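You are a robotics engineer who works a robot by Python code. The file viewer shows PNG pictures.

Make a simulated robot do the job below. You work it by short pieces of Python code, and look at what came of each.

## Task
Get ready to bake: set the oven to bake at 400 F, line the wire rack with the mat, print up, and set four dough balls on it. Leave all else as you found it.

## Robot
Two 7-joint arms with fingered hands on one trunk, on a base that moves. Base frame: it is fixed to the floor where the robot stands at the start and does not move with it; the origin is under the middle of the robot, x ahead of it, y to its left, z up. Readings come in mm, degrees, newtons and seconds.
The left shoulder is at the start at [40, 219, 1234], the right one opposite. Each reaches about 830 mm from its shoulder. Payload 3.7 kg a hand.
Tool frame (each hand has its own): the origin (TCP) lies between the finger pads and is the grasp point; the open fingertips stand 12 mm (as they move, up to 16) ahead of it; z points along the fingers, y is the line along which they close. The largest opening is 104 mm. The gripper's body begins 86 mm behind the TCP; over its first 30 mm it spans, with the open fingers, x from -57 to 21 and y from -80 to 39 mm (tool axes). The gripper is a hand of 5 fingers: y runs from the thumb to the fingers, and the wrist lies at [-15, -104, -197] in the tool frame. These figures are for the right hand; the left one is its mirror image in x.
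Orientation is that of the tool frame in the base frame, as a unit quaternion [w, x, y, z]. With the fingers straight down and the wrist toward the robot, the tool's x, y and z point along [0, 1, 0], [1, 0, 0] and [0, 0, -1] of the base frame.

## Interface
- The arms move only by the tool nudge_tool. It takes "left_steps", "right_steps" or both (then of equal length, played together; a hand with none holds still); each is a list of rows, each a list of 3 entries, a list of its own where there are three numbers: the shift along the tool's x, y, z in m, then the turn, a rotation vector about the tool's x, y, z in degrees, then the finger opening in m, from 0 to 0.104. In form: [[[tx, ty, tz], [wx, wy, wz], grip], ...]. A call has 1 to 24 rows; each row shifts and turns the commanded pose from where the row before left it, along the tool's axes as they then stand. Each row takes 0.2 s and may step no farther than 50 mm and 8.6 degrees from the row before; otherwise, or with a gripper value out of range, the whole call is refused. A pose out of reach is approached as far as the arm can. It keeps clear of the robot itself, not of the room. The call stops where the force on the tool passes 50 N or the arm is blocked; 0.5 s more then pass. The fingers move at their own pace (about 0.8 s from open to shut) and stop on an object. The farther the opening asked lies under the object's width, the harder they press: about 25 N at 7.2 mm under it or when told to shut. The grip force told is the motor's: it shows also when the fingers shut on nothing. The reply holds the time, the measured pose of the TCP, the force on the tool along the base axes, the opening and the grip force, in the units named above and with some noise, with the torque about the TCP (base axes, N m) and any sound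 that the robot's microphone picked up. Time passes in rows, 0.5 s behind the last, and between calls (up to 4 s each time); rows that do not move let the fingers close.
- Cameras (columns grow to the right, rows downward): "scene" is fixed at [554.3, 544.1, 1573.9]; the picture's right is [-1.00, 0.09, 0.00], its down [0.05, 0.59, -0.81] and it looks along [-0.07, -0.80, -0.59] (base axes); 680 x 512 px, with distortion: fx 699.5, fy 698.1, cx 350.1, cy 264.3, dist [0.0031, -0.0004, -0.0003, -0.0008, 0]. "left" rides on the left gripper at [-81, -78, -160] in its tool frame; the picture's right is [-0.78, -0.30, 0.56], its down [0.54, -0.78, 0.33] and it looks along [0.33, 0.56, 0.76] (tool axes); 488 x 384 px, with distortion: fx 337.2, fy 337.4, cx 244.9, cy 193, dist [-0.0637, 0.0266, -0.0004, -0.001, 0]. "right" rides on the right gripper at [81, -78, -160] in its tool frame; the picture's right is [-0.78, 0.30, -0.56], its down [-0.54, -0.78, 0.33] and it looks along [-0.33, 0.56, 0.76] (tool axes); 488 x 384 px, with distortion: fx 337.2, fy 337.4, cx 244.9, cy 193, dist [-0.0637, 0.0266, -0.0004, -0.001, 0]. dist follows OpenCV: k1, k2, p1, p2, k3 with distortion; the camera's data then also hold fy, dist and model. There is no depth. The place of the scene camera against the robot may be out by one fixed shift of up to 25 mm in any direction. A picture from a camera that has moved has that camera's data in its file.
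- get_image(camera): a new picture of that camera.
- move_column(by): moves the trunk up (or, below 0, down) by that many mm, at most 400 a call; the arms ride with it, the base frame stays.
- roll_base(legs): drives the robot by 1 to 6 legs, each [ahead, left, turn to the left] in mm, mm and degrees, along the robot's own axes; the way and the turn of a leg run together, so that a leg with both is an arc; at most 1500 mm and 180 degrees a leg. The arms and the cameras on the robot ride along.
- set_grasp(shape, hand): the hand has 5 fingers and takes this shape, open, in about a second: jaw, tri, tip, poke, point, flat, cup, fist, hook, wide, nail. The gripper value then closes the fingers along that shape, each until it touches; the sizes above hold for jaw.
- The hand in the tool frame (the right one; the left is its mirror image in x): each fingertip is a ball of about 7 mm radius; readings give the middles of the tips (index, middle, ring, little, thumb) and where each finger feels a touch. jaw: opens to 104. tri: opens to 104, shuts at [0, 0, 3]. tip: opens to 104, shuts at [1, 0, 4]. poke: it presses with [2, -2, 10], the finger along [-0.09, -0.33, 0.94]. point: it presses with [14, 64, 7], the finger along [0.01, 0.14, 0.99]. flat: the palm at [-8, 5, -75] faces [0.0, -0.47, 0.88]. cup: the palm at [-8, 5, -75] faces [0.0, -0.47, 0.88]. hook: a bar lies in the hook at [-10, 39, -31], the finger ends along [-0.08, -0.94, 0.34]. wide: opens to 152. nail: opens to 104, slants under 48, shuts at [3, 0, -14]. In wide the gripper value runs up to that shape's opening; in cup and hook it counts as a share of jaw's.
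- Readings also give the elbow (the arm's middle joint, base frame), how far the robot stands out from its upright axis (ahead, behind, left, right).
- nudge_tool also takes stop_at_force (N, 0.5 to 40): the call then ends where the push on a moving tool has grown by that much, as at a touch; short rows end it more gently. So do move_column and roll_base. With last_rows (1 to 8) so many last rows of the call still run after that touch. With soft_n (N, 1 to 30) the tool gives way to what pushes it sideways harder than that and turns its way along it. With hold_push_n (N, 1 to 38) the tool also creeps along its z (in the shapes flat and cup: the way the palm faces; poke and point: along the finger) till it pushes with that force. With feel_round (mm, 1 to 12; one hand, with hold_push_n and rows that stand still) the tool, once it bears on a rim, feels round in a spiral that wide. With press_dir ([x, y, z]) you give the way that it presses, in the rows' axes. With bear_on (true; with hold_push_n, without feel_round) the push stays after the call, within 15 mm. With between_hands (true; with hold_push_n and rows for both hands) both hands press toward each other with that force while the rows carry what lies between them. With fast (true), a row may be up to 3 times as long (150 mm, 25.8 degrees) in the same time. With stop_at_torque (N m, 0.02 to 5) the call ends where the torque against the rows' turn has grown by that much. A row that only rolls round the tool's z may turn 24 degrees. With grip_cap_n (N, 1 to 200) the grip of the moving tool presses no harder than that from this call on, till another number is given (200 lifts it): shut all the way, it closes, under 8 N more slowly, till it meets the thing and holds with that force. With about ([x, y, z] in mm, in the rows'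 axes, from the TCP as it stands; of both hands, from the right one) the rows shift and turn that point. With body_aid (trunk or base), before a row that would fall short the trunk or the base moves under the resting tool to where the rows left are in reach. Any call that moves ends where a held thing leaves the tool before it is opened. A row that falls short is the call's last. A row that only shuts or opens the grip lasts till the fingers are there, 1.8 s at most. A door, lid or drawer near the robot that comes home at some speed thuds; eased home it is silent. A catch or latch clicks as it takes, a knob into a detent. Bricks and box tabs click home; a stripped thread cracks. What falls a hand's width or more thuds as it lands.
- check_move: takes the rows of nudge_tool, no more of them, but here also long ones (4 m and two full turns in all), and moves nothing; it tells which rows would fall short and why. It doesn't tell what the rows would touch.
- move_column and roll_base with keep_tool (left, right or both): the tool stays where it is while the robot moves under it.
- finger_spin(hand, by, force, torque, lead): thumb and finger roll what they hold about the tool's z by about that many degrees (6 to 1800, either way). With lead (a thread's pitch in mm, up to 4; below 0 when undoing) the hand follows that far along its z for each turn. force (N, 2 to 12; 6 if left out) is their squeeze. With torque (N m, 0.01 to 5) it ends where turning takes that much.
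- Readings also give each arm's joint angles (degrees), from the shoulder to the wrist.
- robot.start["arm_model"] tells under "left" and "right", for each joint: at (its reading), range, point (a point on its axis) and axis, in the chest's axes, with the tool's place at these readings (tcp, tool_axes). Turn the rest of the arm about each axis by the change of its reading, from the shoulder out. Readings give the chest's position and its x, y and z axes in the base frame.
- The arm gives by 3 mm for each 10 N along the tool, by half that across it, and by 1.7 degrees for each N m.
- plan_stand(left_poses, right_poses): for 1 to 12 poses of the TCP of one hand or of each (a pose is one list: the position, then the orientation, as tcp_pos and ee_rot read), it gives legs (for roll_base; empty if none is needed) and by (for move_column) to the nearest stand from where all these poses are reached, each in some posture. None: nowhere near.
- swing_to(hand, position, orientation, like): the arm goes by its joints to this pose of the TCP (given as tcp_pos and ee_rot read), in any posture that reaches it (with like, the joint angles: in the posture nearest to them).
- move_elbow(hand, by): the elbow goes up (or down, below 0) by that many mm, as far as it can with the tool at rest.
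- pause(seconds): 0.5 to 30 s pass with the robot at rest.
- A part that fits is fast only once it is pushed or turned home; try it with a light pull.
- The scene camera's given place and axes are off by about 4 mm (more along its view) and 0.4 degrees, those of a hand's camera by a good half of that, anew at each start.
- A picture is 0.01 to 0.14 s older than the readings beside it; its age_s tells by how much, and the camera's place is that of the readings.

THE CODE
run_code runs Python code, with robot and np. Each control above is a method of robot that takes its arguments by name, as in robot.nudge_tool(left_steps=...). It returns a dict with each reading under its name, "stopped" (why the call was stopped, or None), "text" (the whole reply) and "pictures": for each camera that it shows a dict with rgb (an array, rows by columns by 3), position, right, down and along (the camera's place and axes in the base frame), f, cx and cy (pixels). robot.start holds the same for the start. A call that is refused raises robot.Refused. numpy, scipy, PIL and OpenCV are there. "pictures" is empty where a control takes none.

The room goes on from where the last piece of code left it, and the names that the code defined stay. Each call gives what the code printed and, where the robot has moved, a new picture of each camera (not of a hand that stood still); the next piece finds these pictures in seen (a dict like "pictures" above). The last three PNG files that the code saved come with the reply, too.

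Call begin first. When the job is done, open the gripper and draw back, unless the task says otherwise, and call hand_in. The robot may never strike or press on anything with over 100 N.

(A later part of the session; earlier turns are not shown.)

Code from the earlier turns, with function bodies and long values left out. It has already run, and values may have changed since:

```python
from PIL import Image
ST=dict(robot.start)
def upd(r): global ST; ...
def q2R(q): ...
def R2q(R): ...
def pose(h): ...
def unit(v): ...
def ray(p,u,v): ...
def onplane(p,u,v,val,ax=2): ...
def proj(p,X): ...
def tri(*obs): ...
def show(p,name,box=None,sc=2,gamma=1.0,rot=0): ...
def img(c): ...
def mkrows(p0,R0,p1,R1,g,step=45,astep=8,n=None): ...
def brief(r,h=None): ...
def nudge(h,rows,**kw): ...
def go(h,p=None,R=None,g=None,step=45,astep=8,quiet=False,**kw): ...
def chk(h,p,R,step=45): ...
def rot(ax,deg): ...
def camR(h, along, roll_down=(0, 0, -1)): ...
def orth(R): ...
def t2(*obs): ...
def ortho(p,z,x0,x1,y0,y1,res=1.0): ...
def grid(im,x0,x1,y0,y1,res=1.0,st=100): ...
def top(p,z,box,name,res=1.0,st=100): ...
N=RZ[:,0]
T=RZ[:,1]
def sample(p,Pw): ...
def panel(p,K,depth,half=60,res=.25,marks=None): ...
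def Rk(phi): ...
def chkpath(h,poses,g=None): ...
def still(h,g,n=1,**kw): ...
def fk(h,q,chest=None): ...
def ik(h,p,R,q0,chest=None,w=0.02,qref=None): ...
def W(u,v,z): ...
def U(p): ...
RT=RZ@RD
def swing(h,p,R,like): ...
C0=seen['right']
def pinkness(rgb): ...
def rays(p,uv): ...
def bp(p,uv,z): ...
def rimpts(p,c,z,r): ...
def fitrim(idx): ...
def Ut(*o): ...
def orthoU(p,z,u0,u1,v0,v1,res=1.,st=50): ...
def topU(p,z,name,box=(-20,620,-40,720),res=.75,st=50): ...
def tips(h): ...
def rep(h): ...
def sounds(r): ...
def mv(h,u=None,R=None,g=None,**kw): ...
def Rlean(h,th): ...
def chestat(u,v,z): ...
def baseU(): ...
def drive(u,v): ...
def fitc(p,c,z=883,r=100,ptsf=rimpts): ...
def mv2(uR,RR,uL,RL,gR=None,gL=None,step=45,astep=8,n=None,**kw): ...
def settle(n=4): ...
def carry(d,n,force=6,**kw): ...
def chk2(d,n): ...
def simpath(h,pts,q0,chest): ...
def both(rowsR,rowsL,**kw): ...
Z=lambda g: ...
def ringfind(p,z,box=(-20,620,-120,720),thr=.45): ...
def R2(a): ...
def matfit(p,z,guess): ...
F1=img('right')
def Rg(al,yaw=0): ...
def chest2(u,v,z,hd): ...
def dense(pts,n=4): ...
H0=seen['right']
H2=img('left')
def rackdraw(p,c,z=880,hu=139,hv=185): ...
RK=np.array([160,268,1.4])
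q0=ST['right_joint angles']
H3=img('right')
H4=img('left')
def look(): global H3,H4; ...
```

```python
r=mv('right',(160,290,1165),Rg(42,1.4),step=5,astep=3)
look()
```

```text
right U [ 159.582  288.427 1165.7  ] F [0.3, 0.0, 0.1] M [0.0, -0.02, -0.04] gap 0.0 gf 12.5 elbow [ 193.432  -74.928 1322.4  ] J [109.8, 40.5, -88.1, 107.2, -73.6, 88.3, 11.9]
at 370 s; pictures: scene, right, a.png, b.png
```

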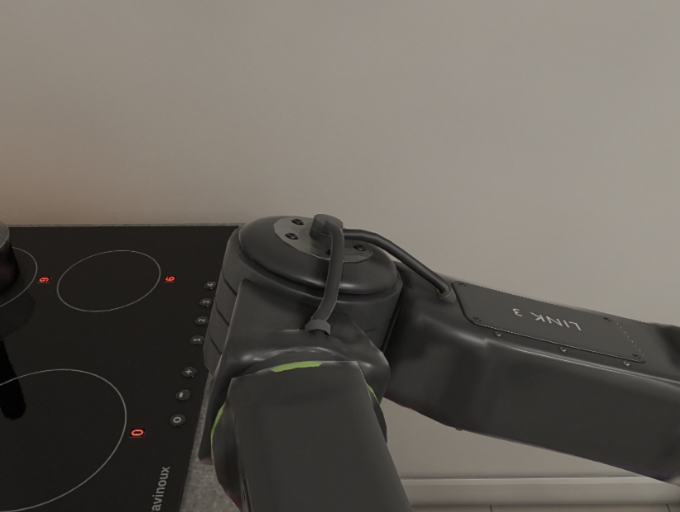

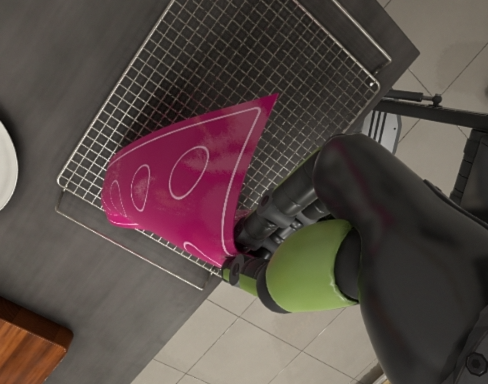

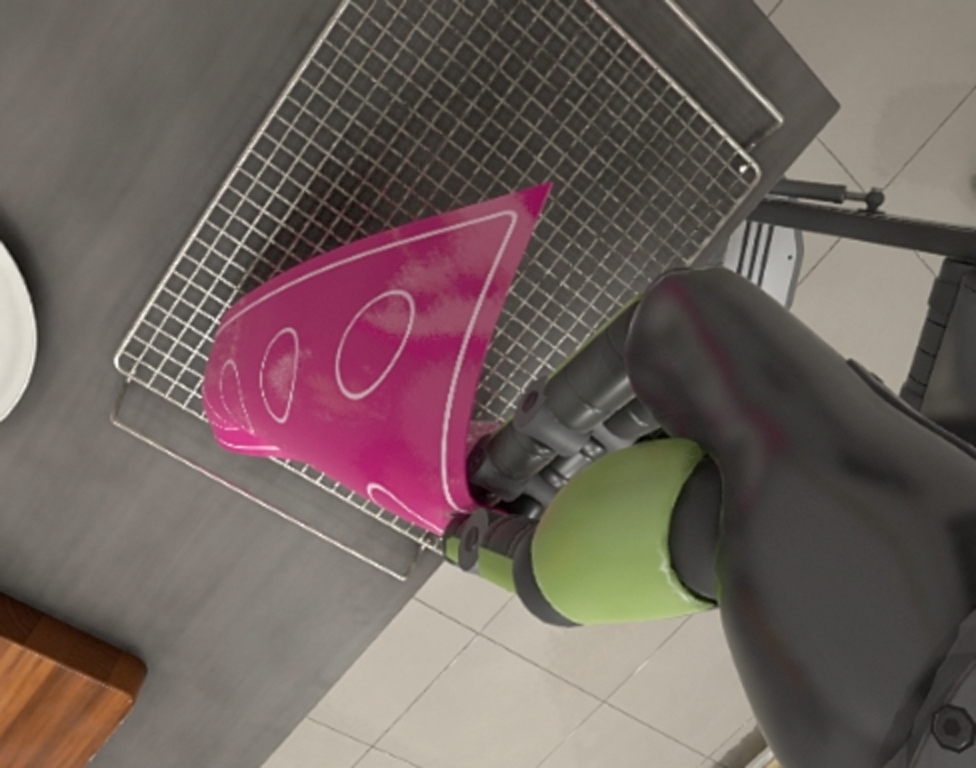

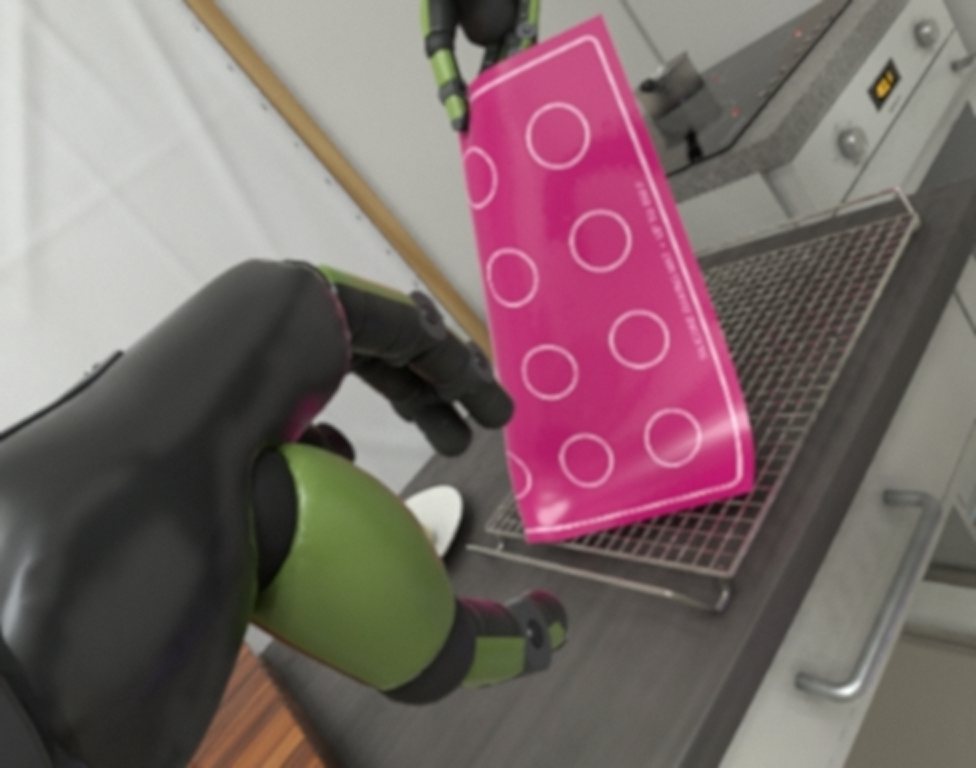

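```python
r=mv('right',(135,280,1135),Rg(38,1.4),step=5,astep=3)
look()
```

```text
right U [ 134.562  280.194 1133.7  ] F [0.5, 1.0, -0.7] M [0.01, 0.0, -0.01] gap 0.0 gf 12.8 elbow [ 196.137  -96.079 1307.2  ] J [107.2, 44.3, -89.7, 117.3, -78.0, 81.1, 17.8]
at 372 s; pictures: scene, right, a.png, b.png
```

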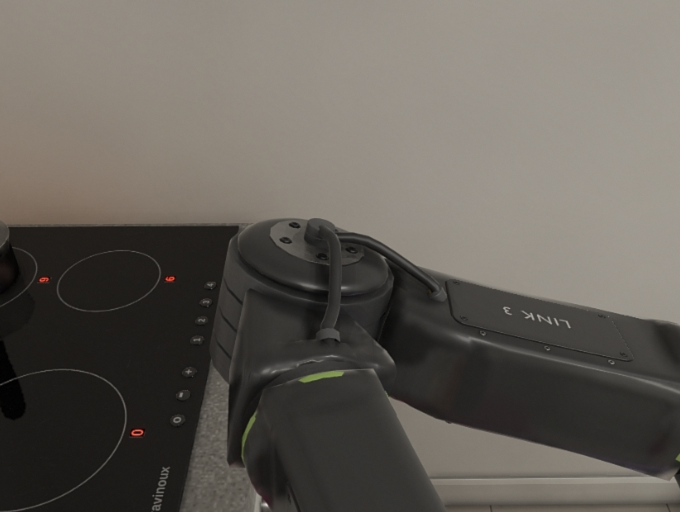

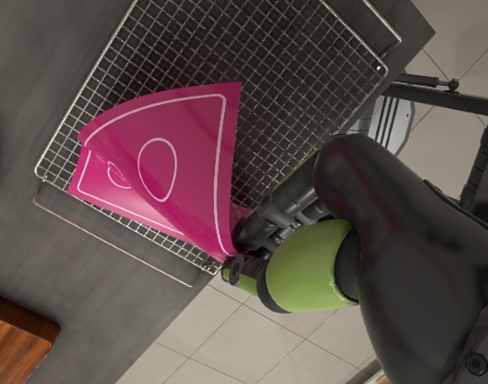

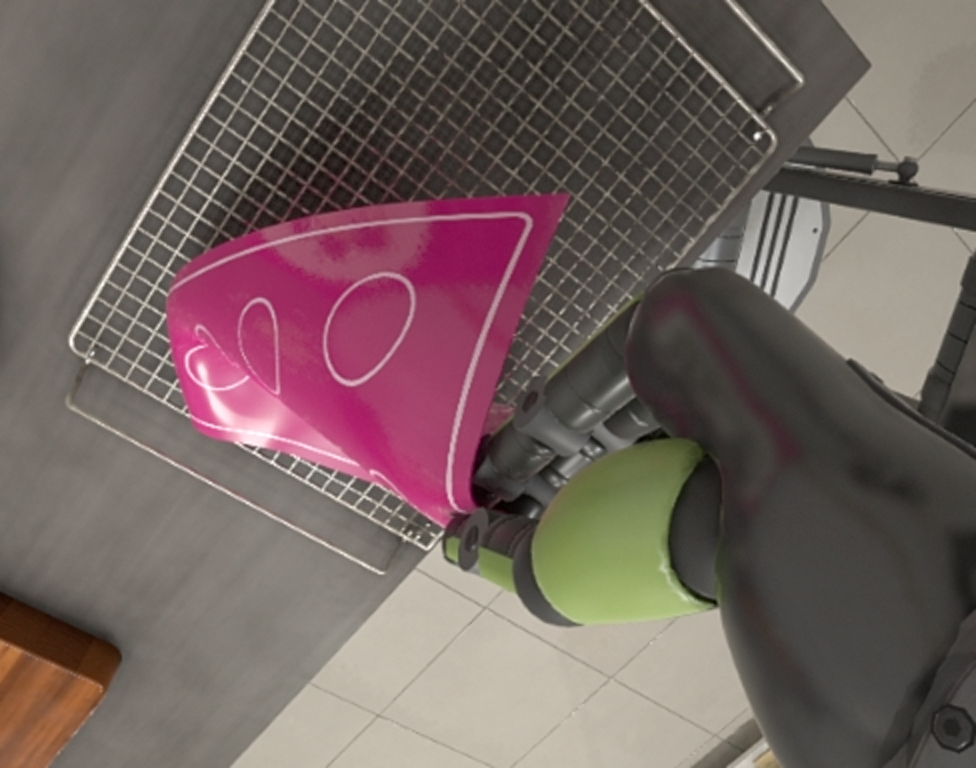

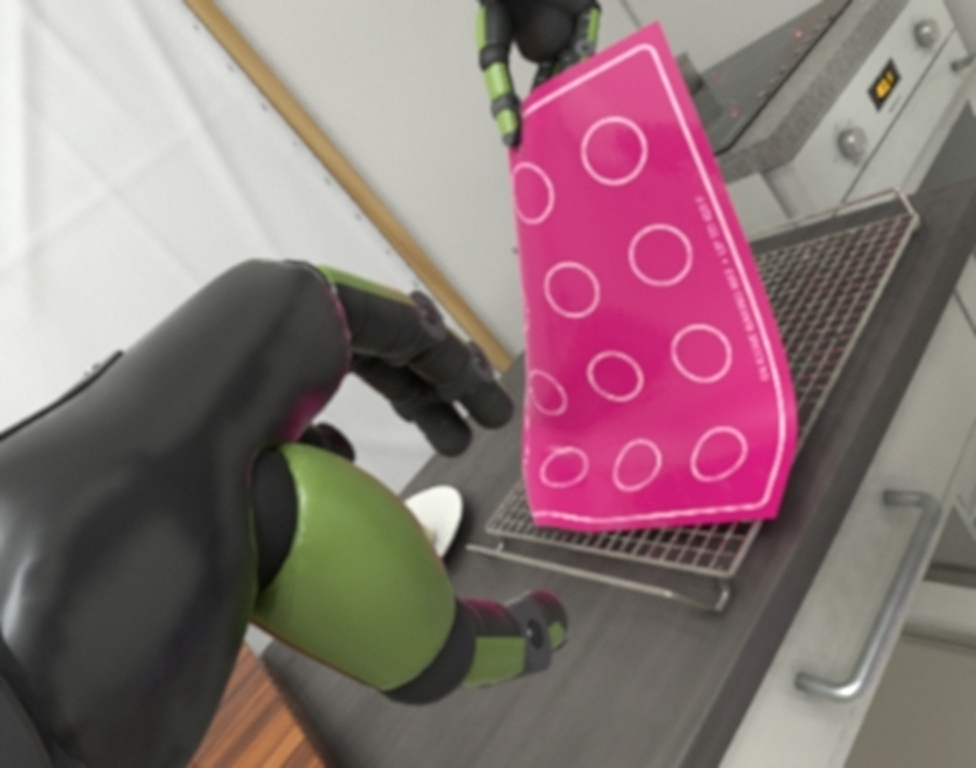

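```python
print(U(onplane(H4,389,259,884)),U(onplane(H4,267,262,884)),U(onplane(H3,100,217,884)))
r=mv('right',(175,285,1110),Rg(35,-10),step=5,astep=2)
look()
```

```text
[  1.497 405.986 884.   ] [224.637 441.824 884.   ] [195.129 458.227 884.   ]
right U [ 173.16   285.507 1110.4  ] F [-0.2, 0.0, 0.3] M [-0.02, -0.01, 0.01] gap 0.0 gf 11.9 elbow [ 200.412 -105.567 1288.2  ] J [103.7, 46.3, -92.0, 115.8, -85.3, 76.4, 25.0]
at 379 s; pictures: scene, right, a.png, b.png
```

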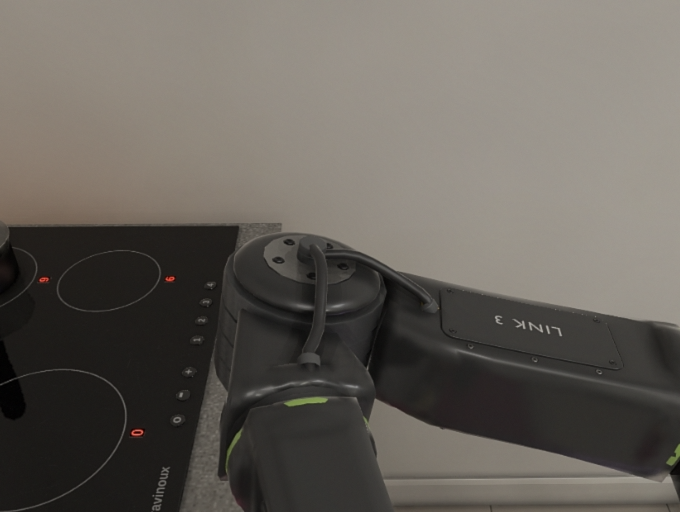

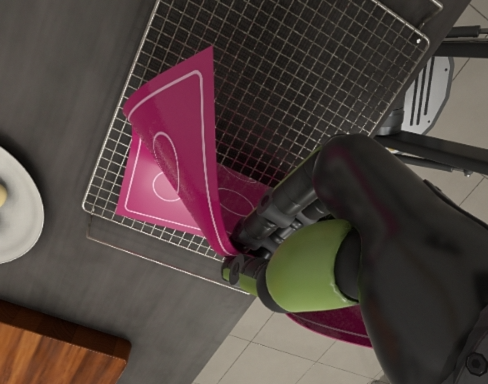

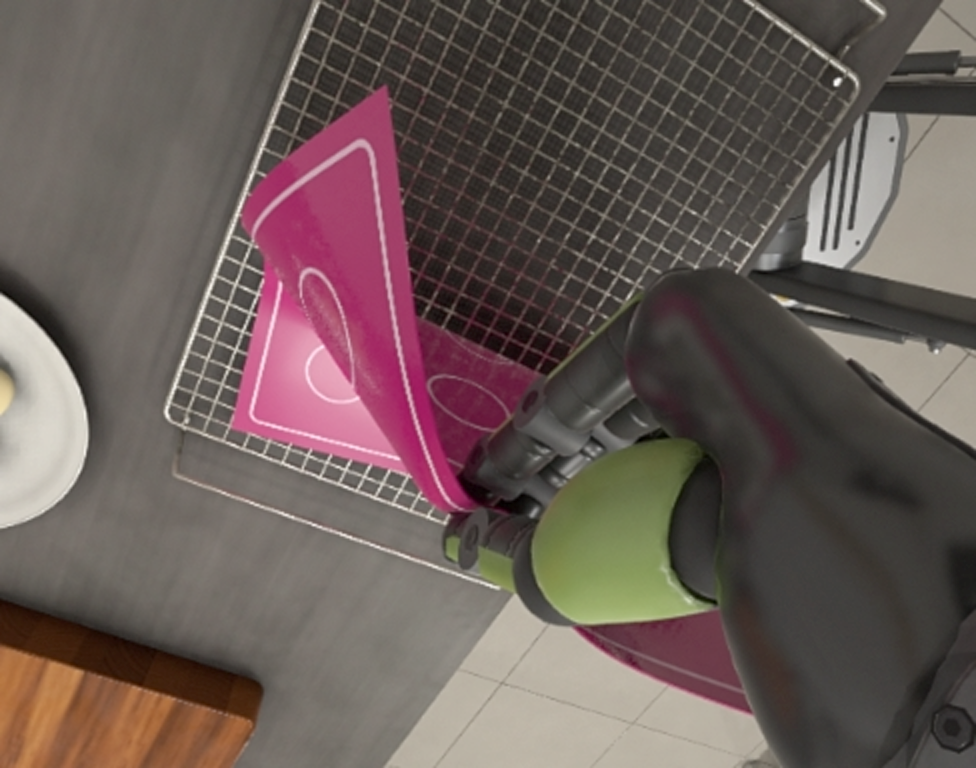

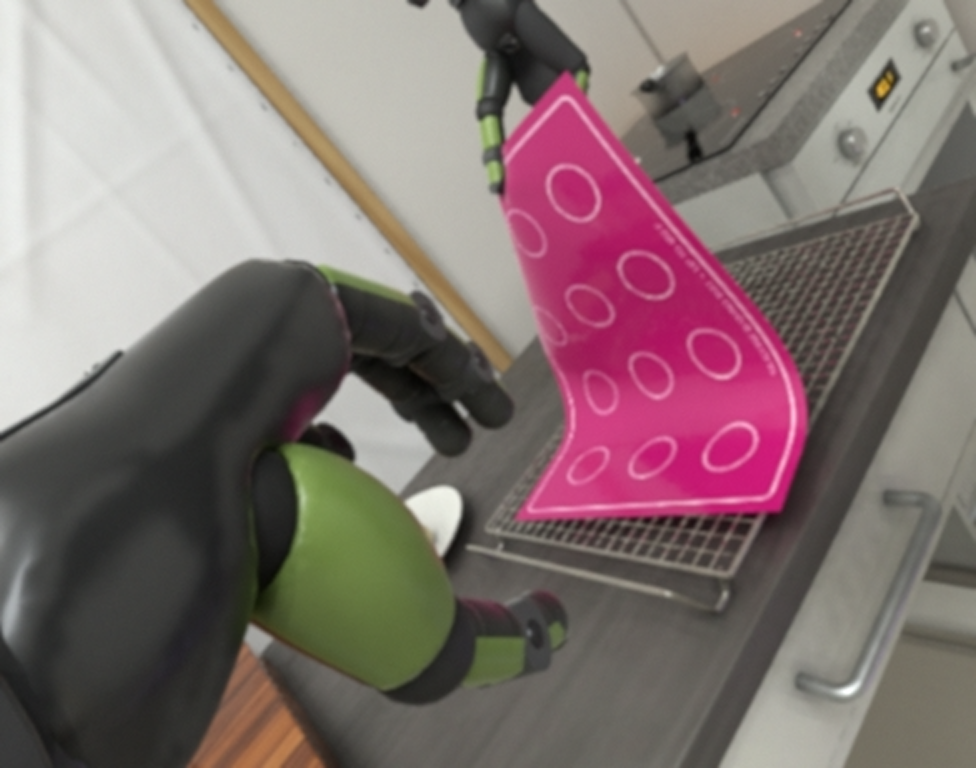

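```python
def endpose(a,b,z=884):
    A=U(onplane(H4,a[0]/2,a[1]/2,z));B=U(onplane(H4,b[0]/2,b[1]/2,z));d=B-A
    print('front',A.round(0),'back',B.round(0),'mid',((A+B)/2).round(0),'len',np.linalg.norm(d).round(0),'ang',np.degrees(np.arctan2(d[1],d[0])).round(1))
endpose((781,511),(517,519));print(U(onplane(H3,116,215,884)))
r=mv('right',(200,315,1145),Rg(40,-18),step=5,astep=2)
r=mv('right',(215,325,1145),Rg(40,-22),step=5,astep=2)
look()
```

```text
front [  2. 401. 884.] back [253. 440. 884.] mid [128. 420. 884.] len 254.0 ang 8.9
[248.988 440.441 884.   ]
right U [ 201.238  314.352 1145.2  ] F [-0.6, 0.4, -1.3] M [0.01, 0.02, -0.01] gap 0.0 gf 12.2 elbow [ 191.165  -51.735 1324.7  ] J [108.6, 36.3, -92.5, 101.8, -80.4, 83.8, 29.4]
right U [ 215.291  326.719 1143.5  ] F [0.1, -0.1, -0.9] M [-0.03, -0.02, 0.0] gap 0.0 gf 12.2 elbow [ 193.325  -39.924 1321.8  ] J [108.2, 34.0, -93.0, 97.2, -80.6, 84.2, 30.3]
at 385 s; pictures: scene, right, a.png, b.png
```

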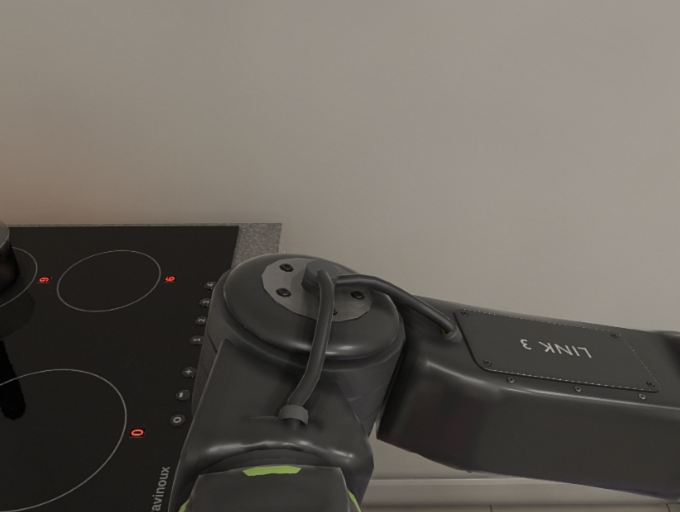

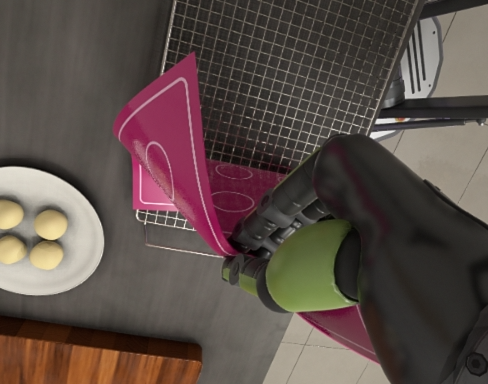

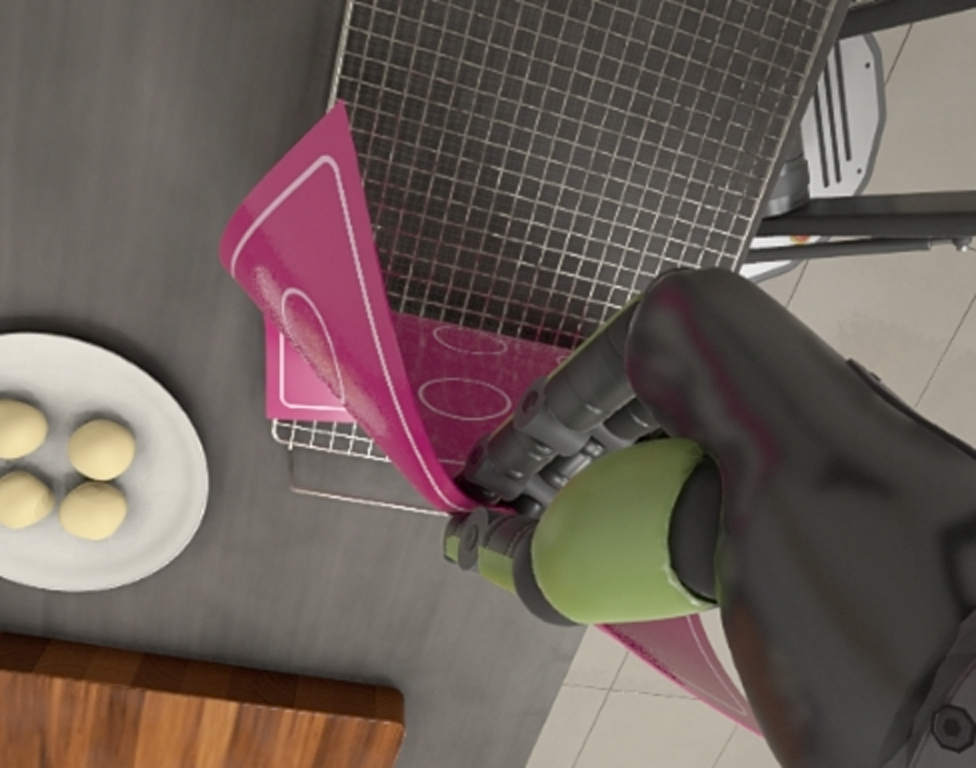

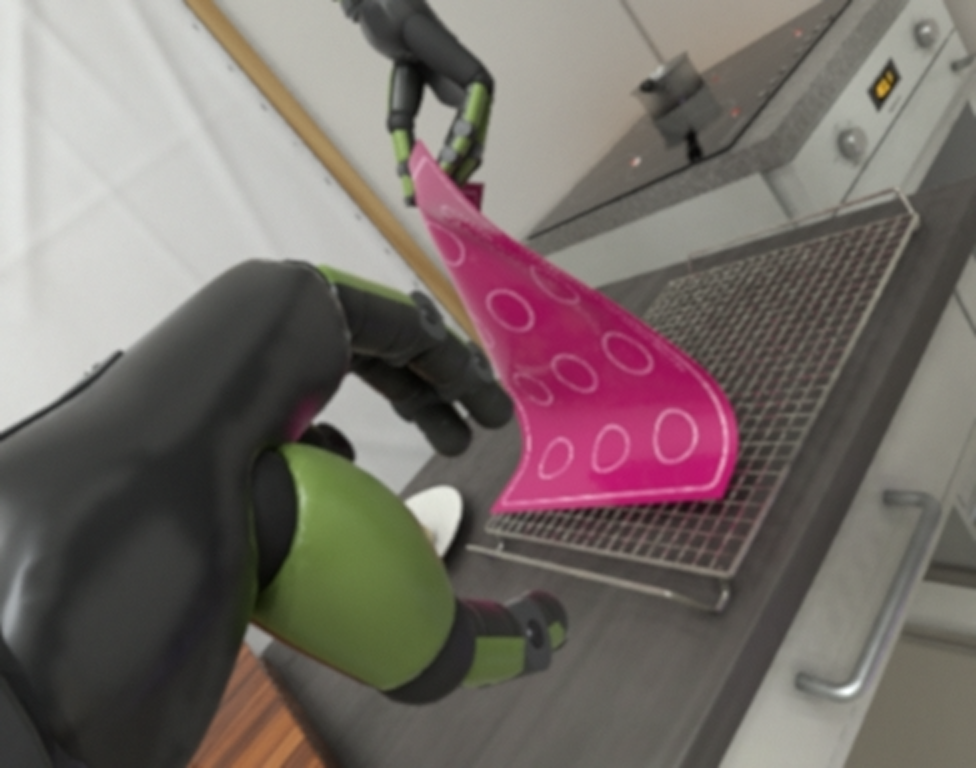

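```python
endpose((723,498),(493,513));print(U(onplane(H3,133,208.5,884)))
r=mv('right',(195,335,1110),Rg(38,-22),step=5,astep=2)
r=mv('right',(160,300,1070),Rg(35,-15),step=5,astep=2)
look()
```

```text
front [ 49. 395. 884.] back [297. 439. 884.] mid [173. 417. 884.] len 252.0 ang 10.0
[298.65  439.028 884.   ]
right U [ 195.363  333.743 1111.1  ] F [0.1, -0.3, -0.4] M [0.0, -0.02, 0.01] gap 0.0 gf 12.2 elbow [ 198.591  -39.3   1305.8  ] J [105.1, 34.0, -94.5, 103.3, -85.9, 78.9, 36.9]
right U [ 159.781  299.68  1068.9  ] F [0.5, -0.4, -0.7] M [-0.01, 0.0, 0.0] gap 0.0 gf 11.7 elbow [ 204.     -79.094 1279.1  ] J [100.7, 42.1, -96.1, 118.3, -93.6, 72.5, 37.5]
at 393 s; pictures: scene, right, a.png, b.png
```

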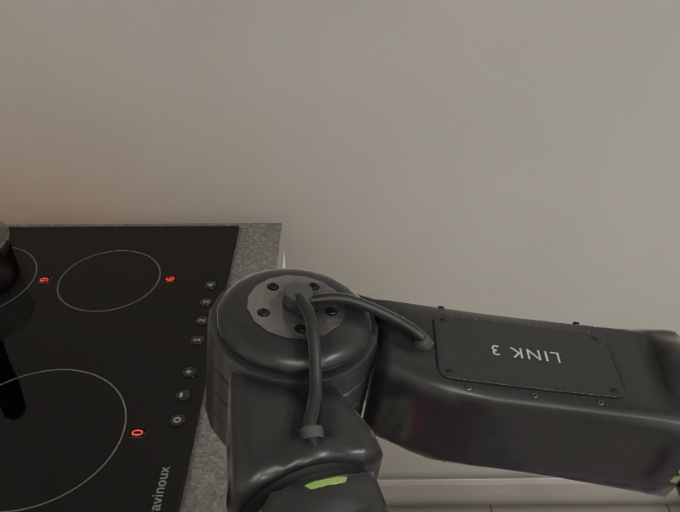

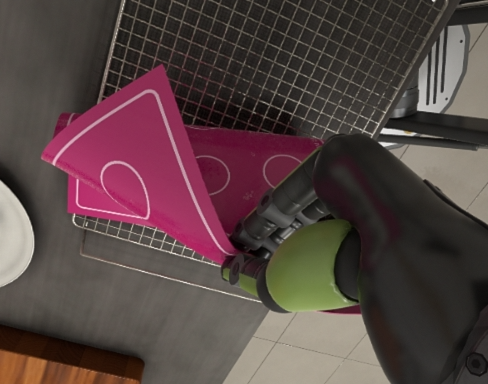

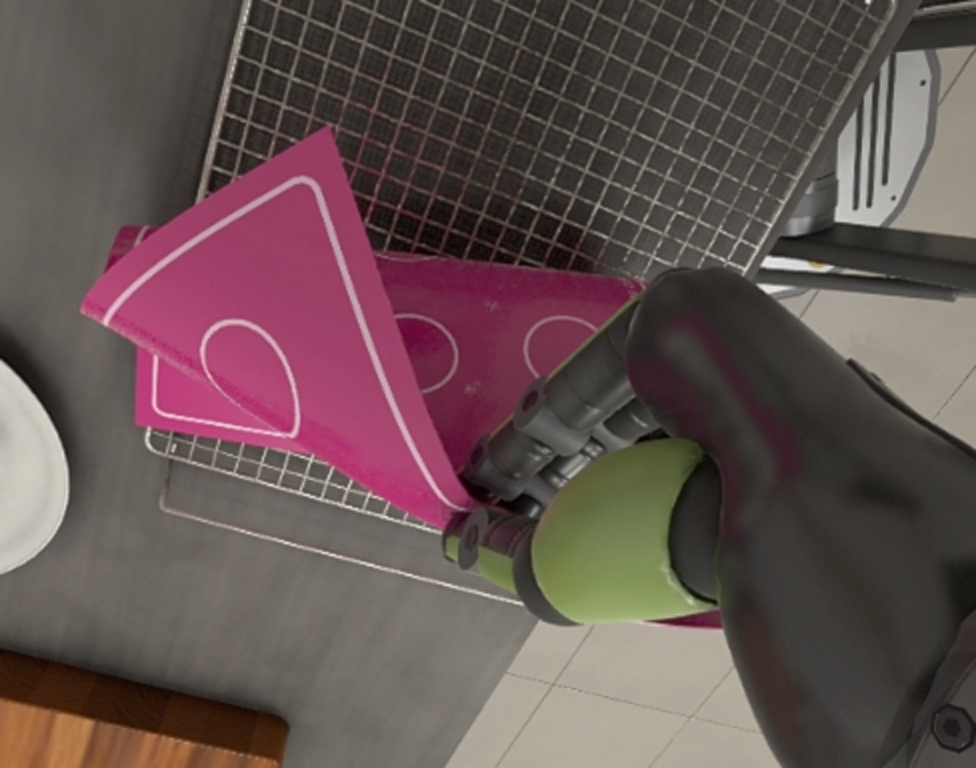

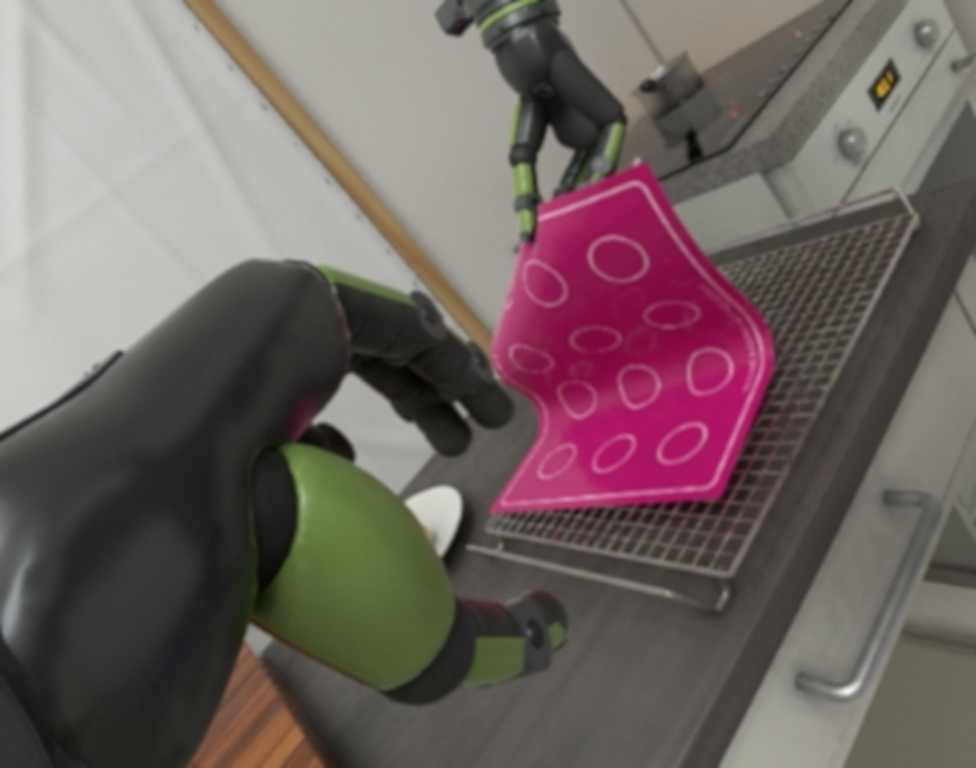

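```python
print('handle back-right corner',Ut((H0,443,276),(F1,125,521),(C0,186,302)))
print('handle front-right corner',Ut((H2,762,145),(H4,897,188)))
r=mv('right',(168,220,1040),Rg(35,-5),step=7,astep=2)
r=mv('right',(172,150,990),Rg(38,2),step=7,astep=2)
look()
```

```text
handle back-right corner (array([294.572,  62.077, 879.529]), [9.2, 6.7, 3.9])
handle front-right corner (array([ 45.468,  55.644, 897.503]), [1.0, 1.0])
right U [ 167.322  218.423 1040.3  ] F [-0.1, -0.4, -0.1] M [0.0, -0.01, 0.01] gap 0.0 gf 12.2 elbow [ 182.86  -167.976 1263.4  ] J [99.2, 59.6, -99.7, 126.9, -92.7, 68.7, 18.2]
right U [172.7   150.335 990.8  ] F [0.4, 0.4, -1.0] M [0.0, -0.02, -0.03] gap 0.0 gf 12.1 elbow [ 156.214 -230.815 1238.5  ] J [93.6, 72.1, -103.3, 129.6, -95.8, 66.4, 1.0]
at 402 s; pictures: scene, right, a.png, b.png
```

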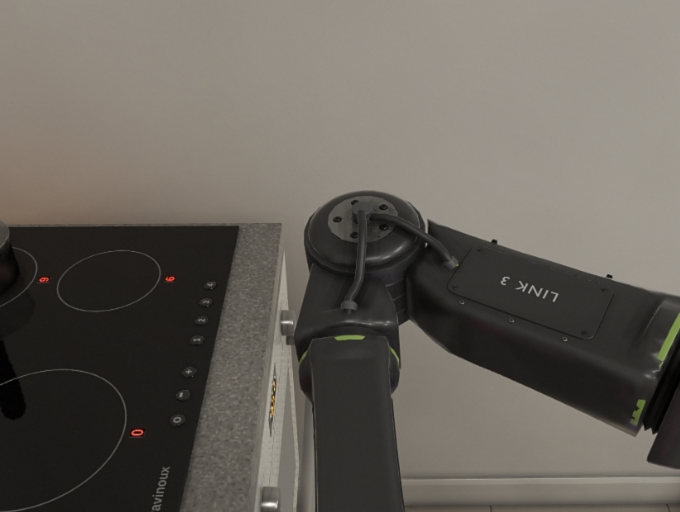

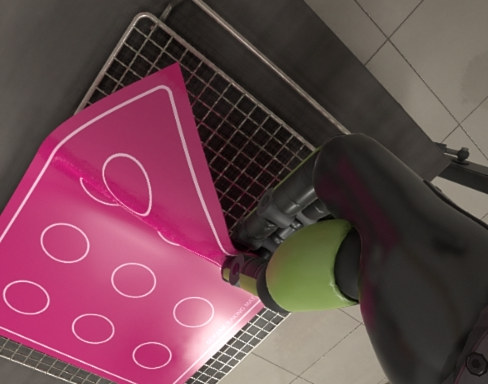

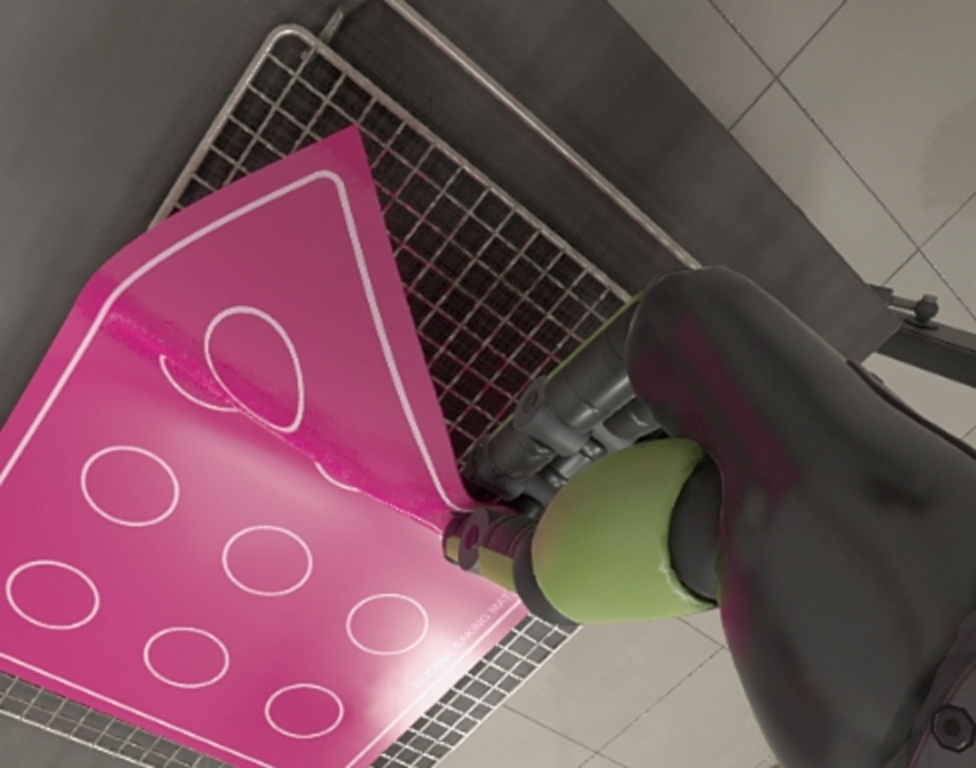

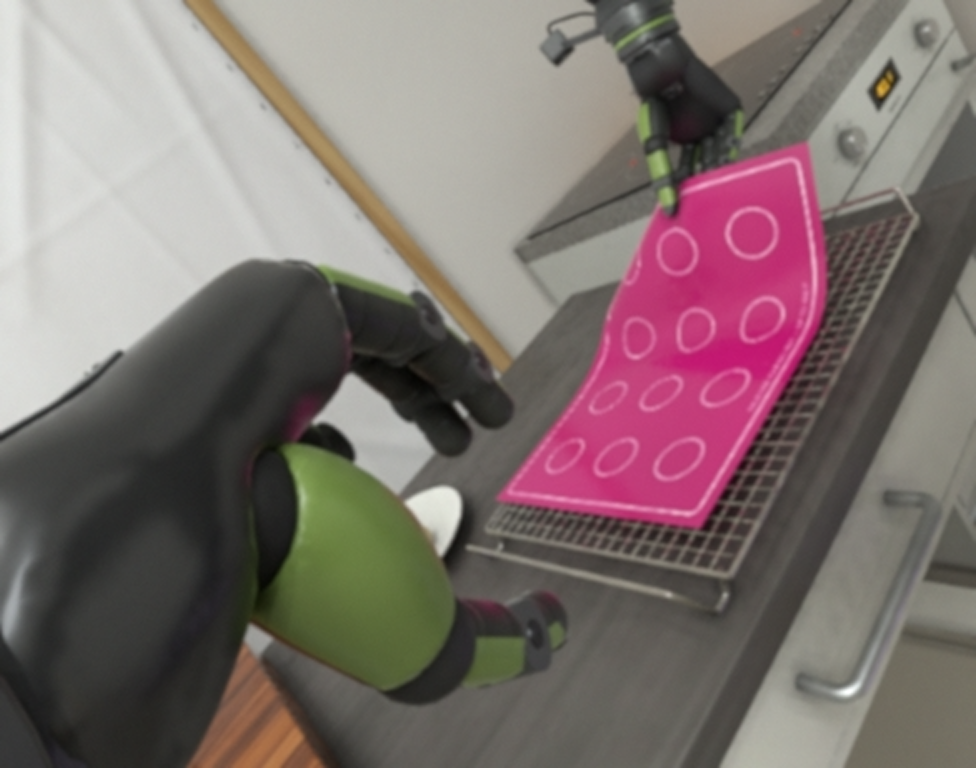

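```python
ZR=883
endpose((700,527),(498,500),ZR+1)
q=ringfind(H3,ZR);print(q)
print(chkpath('left',[(W(20,470,1050),RT@rot('x',-10)),(W(178,385,960),RT),(W(178,385,895),RT)]))
r=mv('left',(20,470,1050),RT@rot('x',-10),g=.09)
r=mv('left',(172,385,950),rot('z',1)@RT@rot('x',-.5))
H4=img('left');print(ringfind(H4,ZR));topU(H4,ZR,'a',box=(-30,340,20,520))
```

```text
front [ 55. 419. 884.] back [307. 422. 884.] mid [181. 420. 884.] len 252.0 ang 0.6
[[179.424 360.091]
 [249.672 360.75 ]
 [109.236 359.448]
 [179.862 283.991]
 [250.197 284.584]]
every row is in reach
left fingertips at the last pose, as now bent (base frame): [[612.0, 709.0, 887.0], [613.0, 726.0, 888.0], [576.0, 746.0, 948.0], [576.0, 757.0, 954.0], [548.0, 723.0, 889.0]]
left U [  20.823  469.382 1047.5  ] F [-0.3, -0.6, 0.1] M [0.0, 0.02, -0.03] gap 89.9 gf 0.1 elbow [-377.277  619.237 1213.1  ] J [81.8, 60.9, -82.8, 127.7, 58.4, -53.9, 40.4]
left U [172.557 385.28  950.7  ] F [0.1, -0.4, -0.9] M [-0.04, 0.03, -0.02] gap 89.9 gf 0.1 elbow [-182.703  557.543 1169.9  ] J [77.9, 22.9, -89.6, 94.4, 51.9, -58.1, 45.9]
[[254.058 365.091]
 [254.161 287.579]
 [182.431 287.386]
 [182.358 364.767]
 [111.379 364.118]]
at 406 s; pictures: scene, left, a.png
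```

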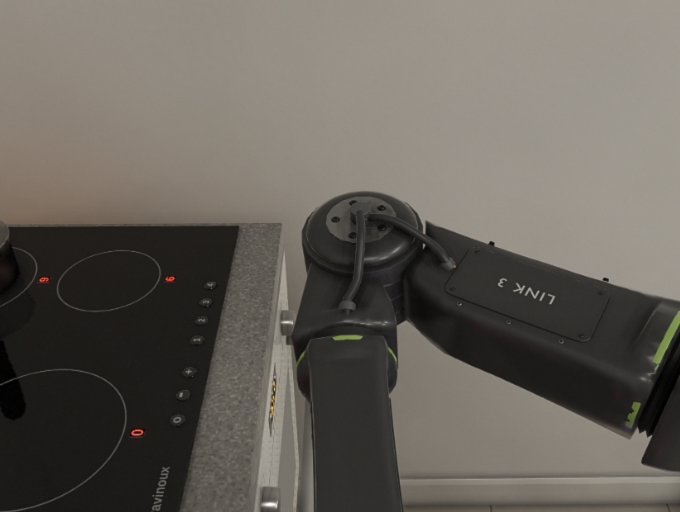

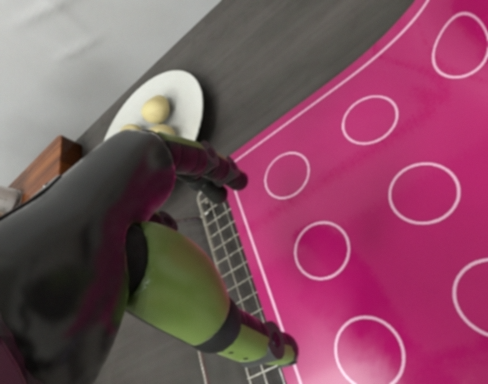

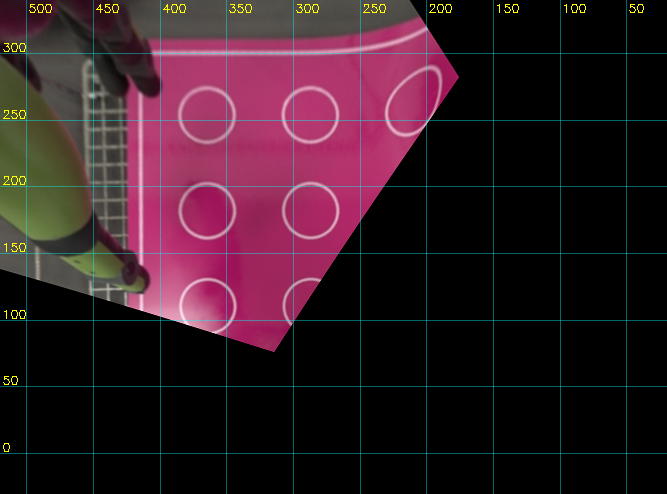

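```python
r=mv('right',(160,168,990),Rg(38,2),step=5)
r=mv('left',(180,375,905),None,step=15);settle(2)
r=mv('left',(180,375,885),None,step=1.5,stop_at_force=1.5);print(tips('left')[[0,1,4]])
r=nudge('left',[Z(.09)]*4,hold_push_n=3);rep('left');print(tips('left')[[0,1,4]])
settle(2);H4=img('left');qa=ringfind(H4,ZR);print(qa)
p0,R0=pose('left')
r=go('left',p0-N*23+T*20,R0,step=2.5,hold_push_n=3,quiet=True);rep('left');sounds(r)
H4=img('left');print(ringfind(H4,ZR));H3=img('right');print(ringfind(H3,ZR))
Image.fromarray(np.hstack([rackdraw(H4,RK,ZR-1),rackdraw(H3,RK,ZR-1)])).save('a.png')
```

```text
right U [161.116 168.364 990.   ] F [0.6, 0.8, -0.3] M [-0.04, 0.0, 0.0] gap 0.0 gf 11.9 elbow [ 160.428 -212.117 1242.5  ] J [95.6, 67.8, -104.4, 130.2, -95.8, 66.8, 5.6]
left U [179.582 376.515 905.8  ] F [-0.1, 0.1, -1.1] M [-0.01, 0.0, -0.01] gap 89.9 gf 0.0 elbow [-175.591  543.97  1147.4  ] J [73.5, 20.1, -92.0, 90.1, 46.7, -54.2, 47.6]
left U [179.121 374.772 896.2  ] F [0.2, 0.3, -0.1] M [0.0, 0.0, -0.02] gap 89.9 gf 0.1 elbow [-174.05  539.78 1140.6 ] J [72.5, 19.6, -92.2, 89.1, 45.8, -53.5, 47.7]
STOPPED stopped in row 8 (left hand): the force on the tool changed by as much as was asked; the commanded pose now lies on the row's line, as far along as the tool got
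  > stopped in row 8 (left hand): the force on the tool changed by as much as was asked; the commanded pose now lies on the row's line, as far along as the tool got
[[231.299 366.431 892.697]
 [230.964 383.427 892.873]
 [126.781 373.887 892.301]]
left U [179.28  375.287 896.   ] F [0.7, 0.6, 4.3] M [0.03, 0.21, -0.05] gap 90.9 gf 0.0 elbow [-174.05  539.78 1140.6 ] J [72.5, 19.6, -92.2, 88.9, 46.1, -53.4, 47.4]
[[231.444 366.929 892.324]
 [231.109 383.926 892.425]
 [126.925 374.386 892.316]]
[[251.085 286.858]
 [179.147 288.369]
 [180.866 366.23 ]]
left U [157.664 395.819 895.2  ] F [0.3, -0.7, 1.8] M [-0.01, 0.03, 0.03] gap 87.1 gf 0.0 elbow [-199.213  554.509 1141.4  ] J [71.9, 25.0, -91.9, 93.7, 45.7, -53.0, 46.8]
[[227.631 304.829]
 [156.074 307.481]
 [158.865 384.969]
 [230.653 382.168]]
[[156.562 379.292]
 [153.812 303.112]
 [224.177 300.535]
 [226.795 376.971]
 [ 83.506 305.509]]
at 419 s; pictures: scene, right, left, a.png
```

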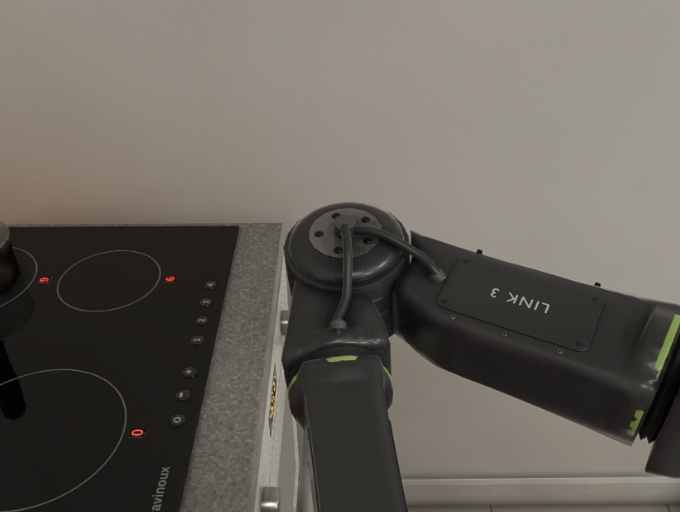

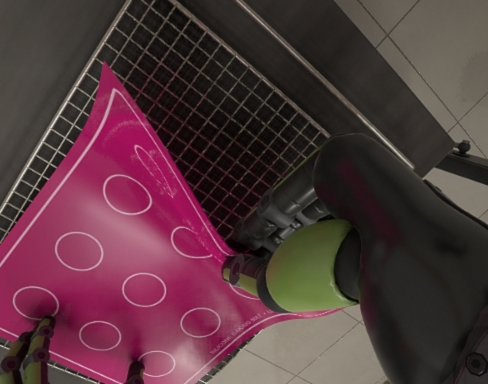

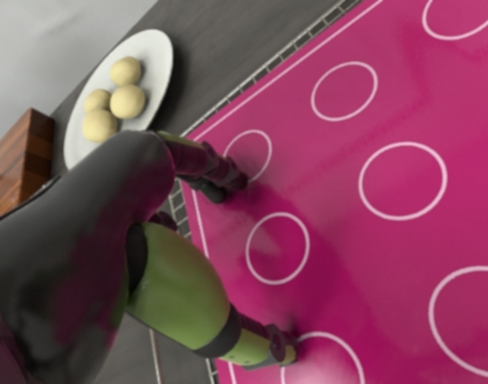

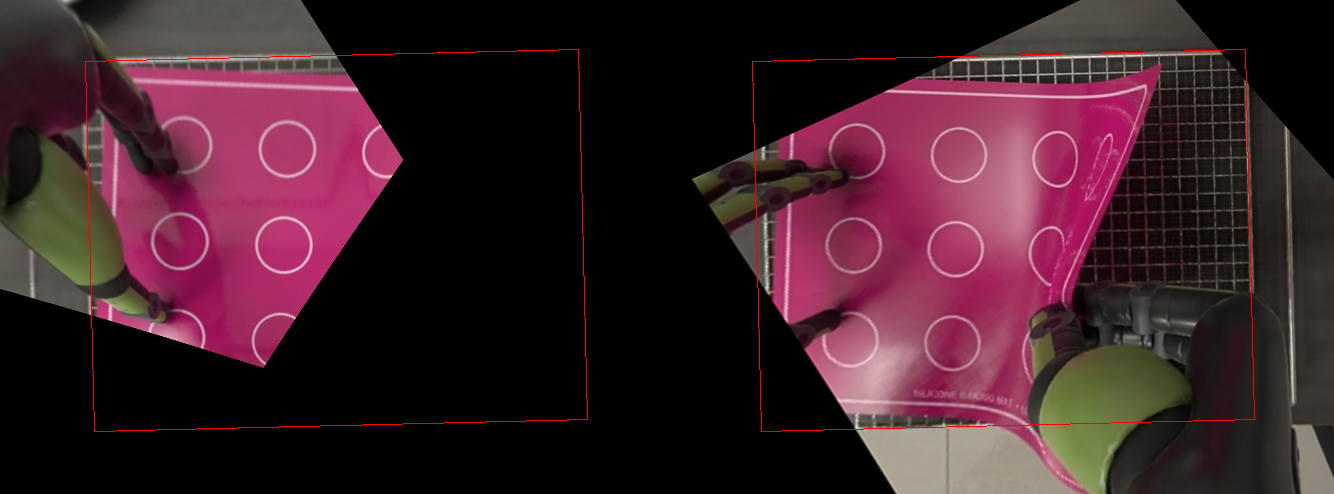

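```python
ZR=884
r=mv('right',(172,135,950),Rg(40,2),step=5)
r=mv('right',(170,117,918),Rg(44,2),step=3,stop_at_force=3);print(tips('right'))
H4=img('left');H3=img('right');print(ringfind(H3,ZR))
Image.fromarray(np.hstack([rackdraw(H4,RK,ZR-1),rackdraw(H3,RK,ZR-1)])).save('a.png')
```

```text
right U [172.025 135.031 950.4  ] F [0.3, 0.8, -0.6] M [0.0, 0.03, 0.0] gap 0.0 gf 12.4 elbow [ 151.807 -235.885 1228.7  ] J [90.7, 72.4, -107.4, 129.0, -100.8, 64.0, 0.9]
right U [171.116 116.398 916.7  ] F [-0.5, -0.6, -0.3] M [0.01, 0.01, 0.0] gap 0.0 gf 11.4 elbow [ 151.718 -234.789 1219.8  ] J [87.1, 72.0, -109.6, 128.2, -106.0, 64.1, 1.9]
[[176.251 117.015 911.597]
 [160.453 119.454 912.483]
 [144.513 116.024 916.652]
 [128.097 105.114 922.726]
 [169.703 125.071 919.68 ]]
[[232.911 231.624]]
at 425 s; pictures: scene, right, a.png
```

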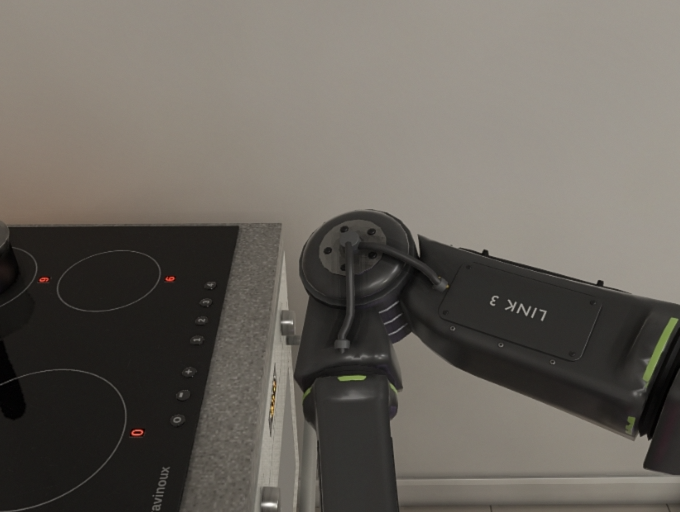

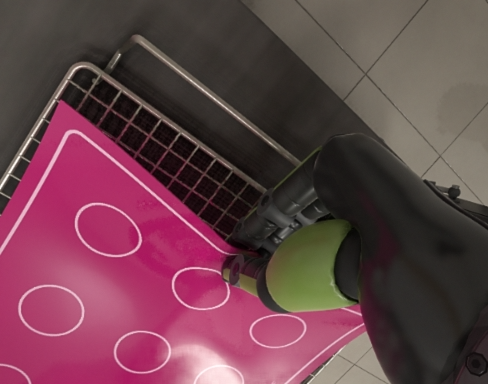

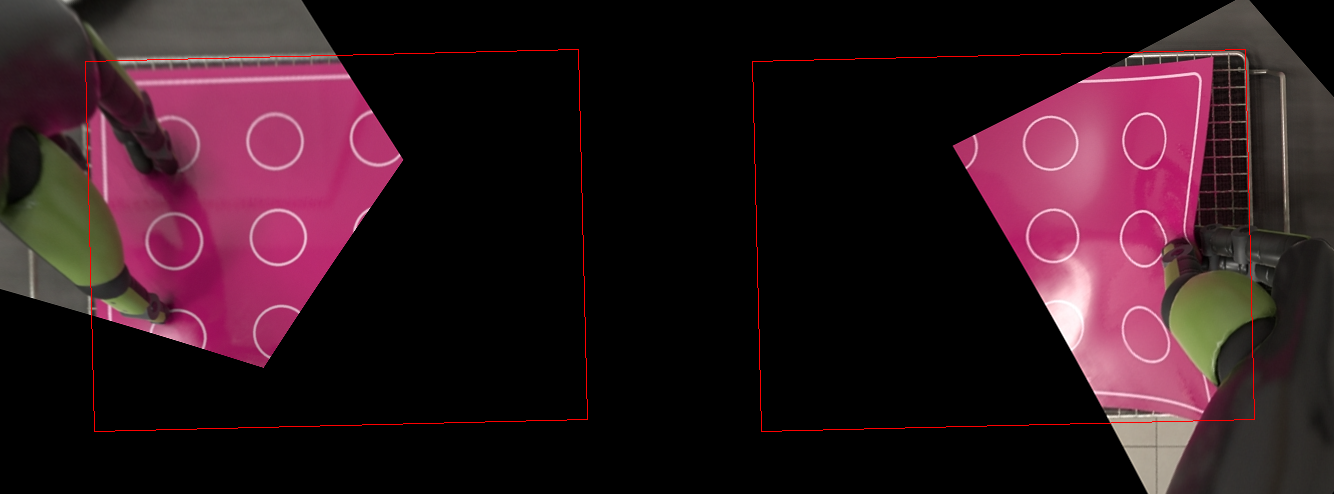

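```python
u=U(pose('left')[0])
r=mv('left',u+[0,0,30],None,step=8)
r=mv('left',(110,470,1040),rot('z',-25)@RT)
H4=img('left');print(matfit(H4,ZR,(160,268,1.4)))
Image.fromarray(rackdraw(H4,RK,ZR-1)).save('a.png')
```

```text
left U [155.63  396.157 925.3  ] F [0.1, 0.7, 0.1] M [-0.03, 0.0, 0.03] gap 89.8 gf 0.1 elbow [-201.266  562.571 1155.5  ] J [74.5, 25.9, -90.2, 96.2, 48.5, -55.9, 46.1]
left U [ 110.931  470.412 1037.   ] F [0.3, -0.9, 0.4] M [0.01, 0.0, 0.01] gap 90.8 gf 0.1 elbow [-261.643  602.256 1222.1  ] J [87.7, 40.0, -85.5, 94.0, 93.0, -56.3, -7.1]
(array([165.986, 267.903,   2.911]), 8, 0.4)
at 428 s; pictures: scene, left, a.png
```

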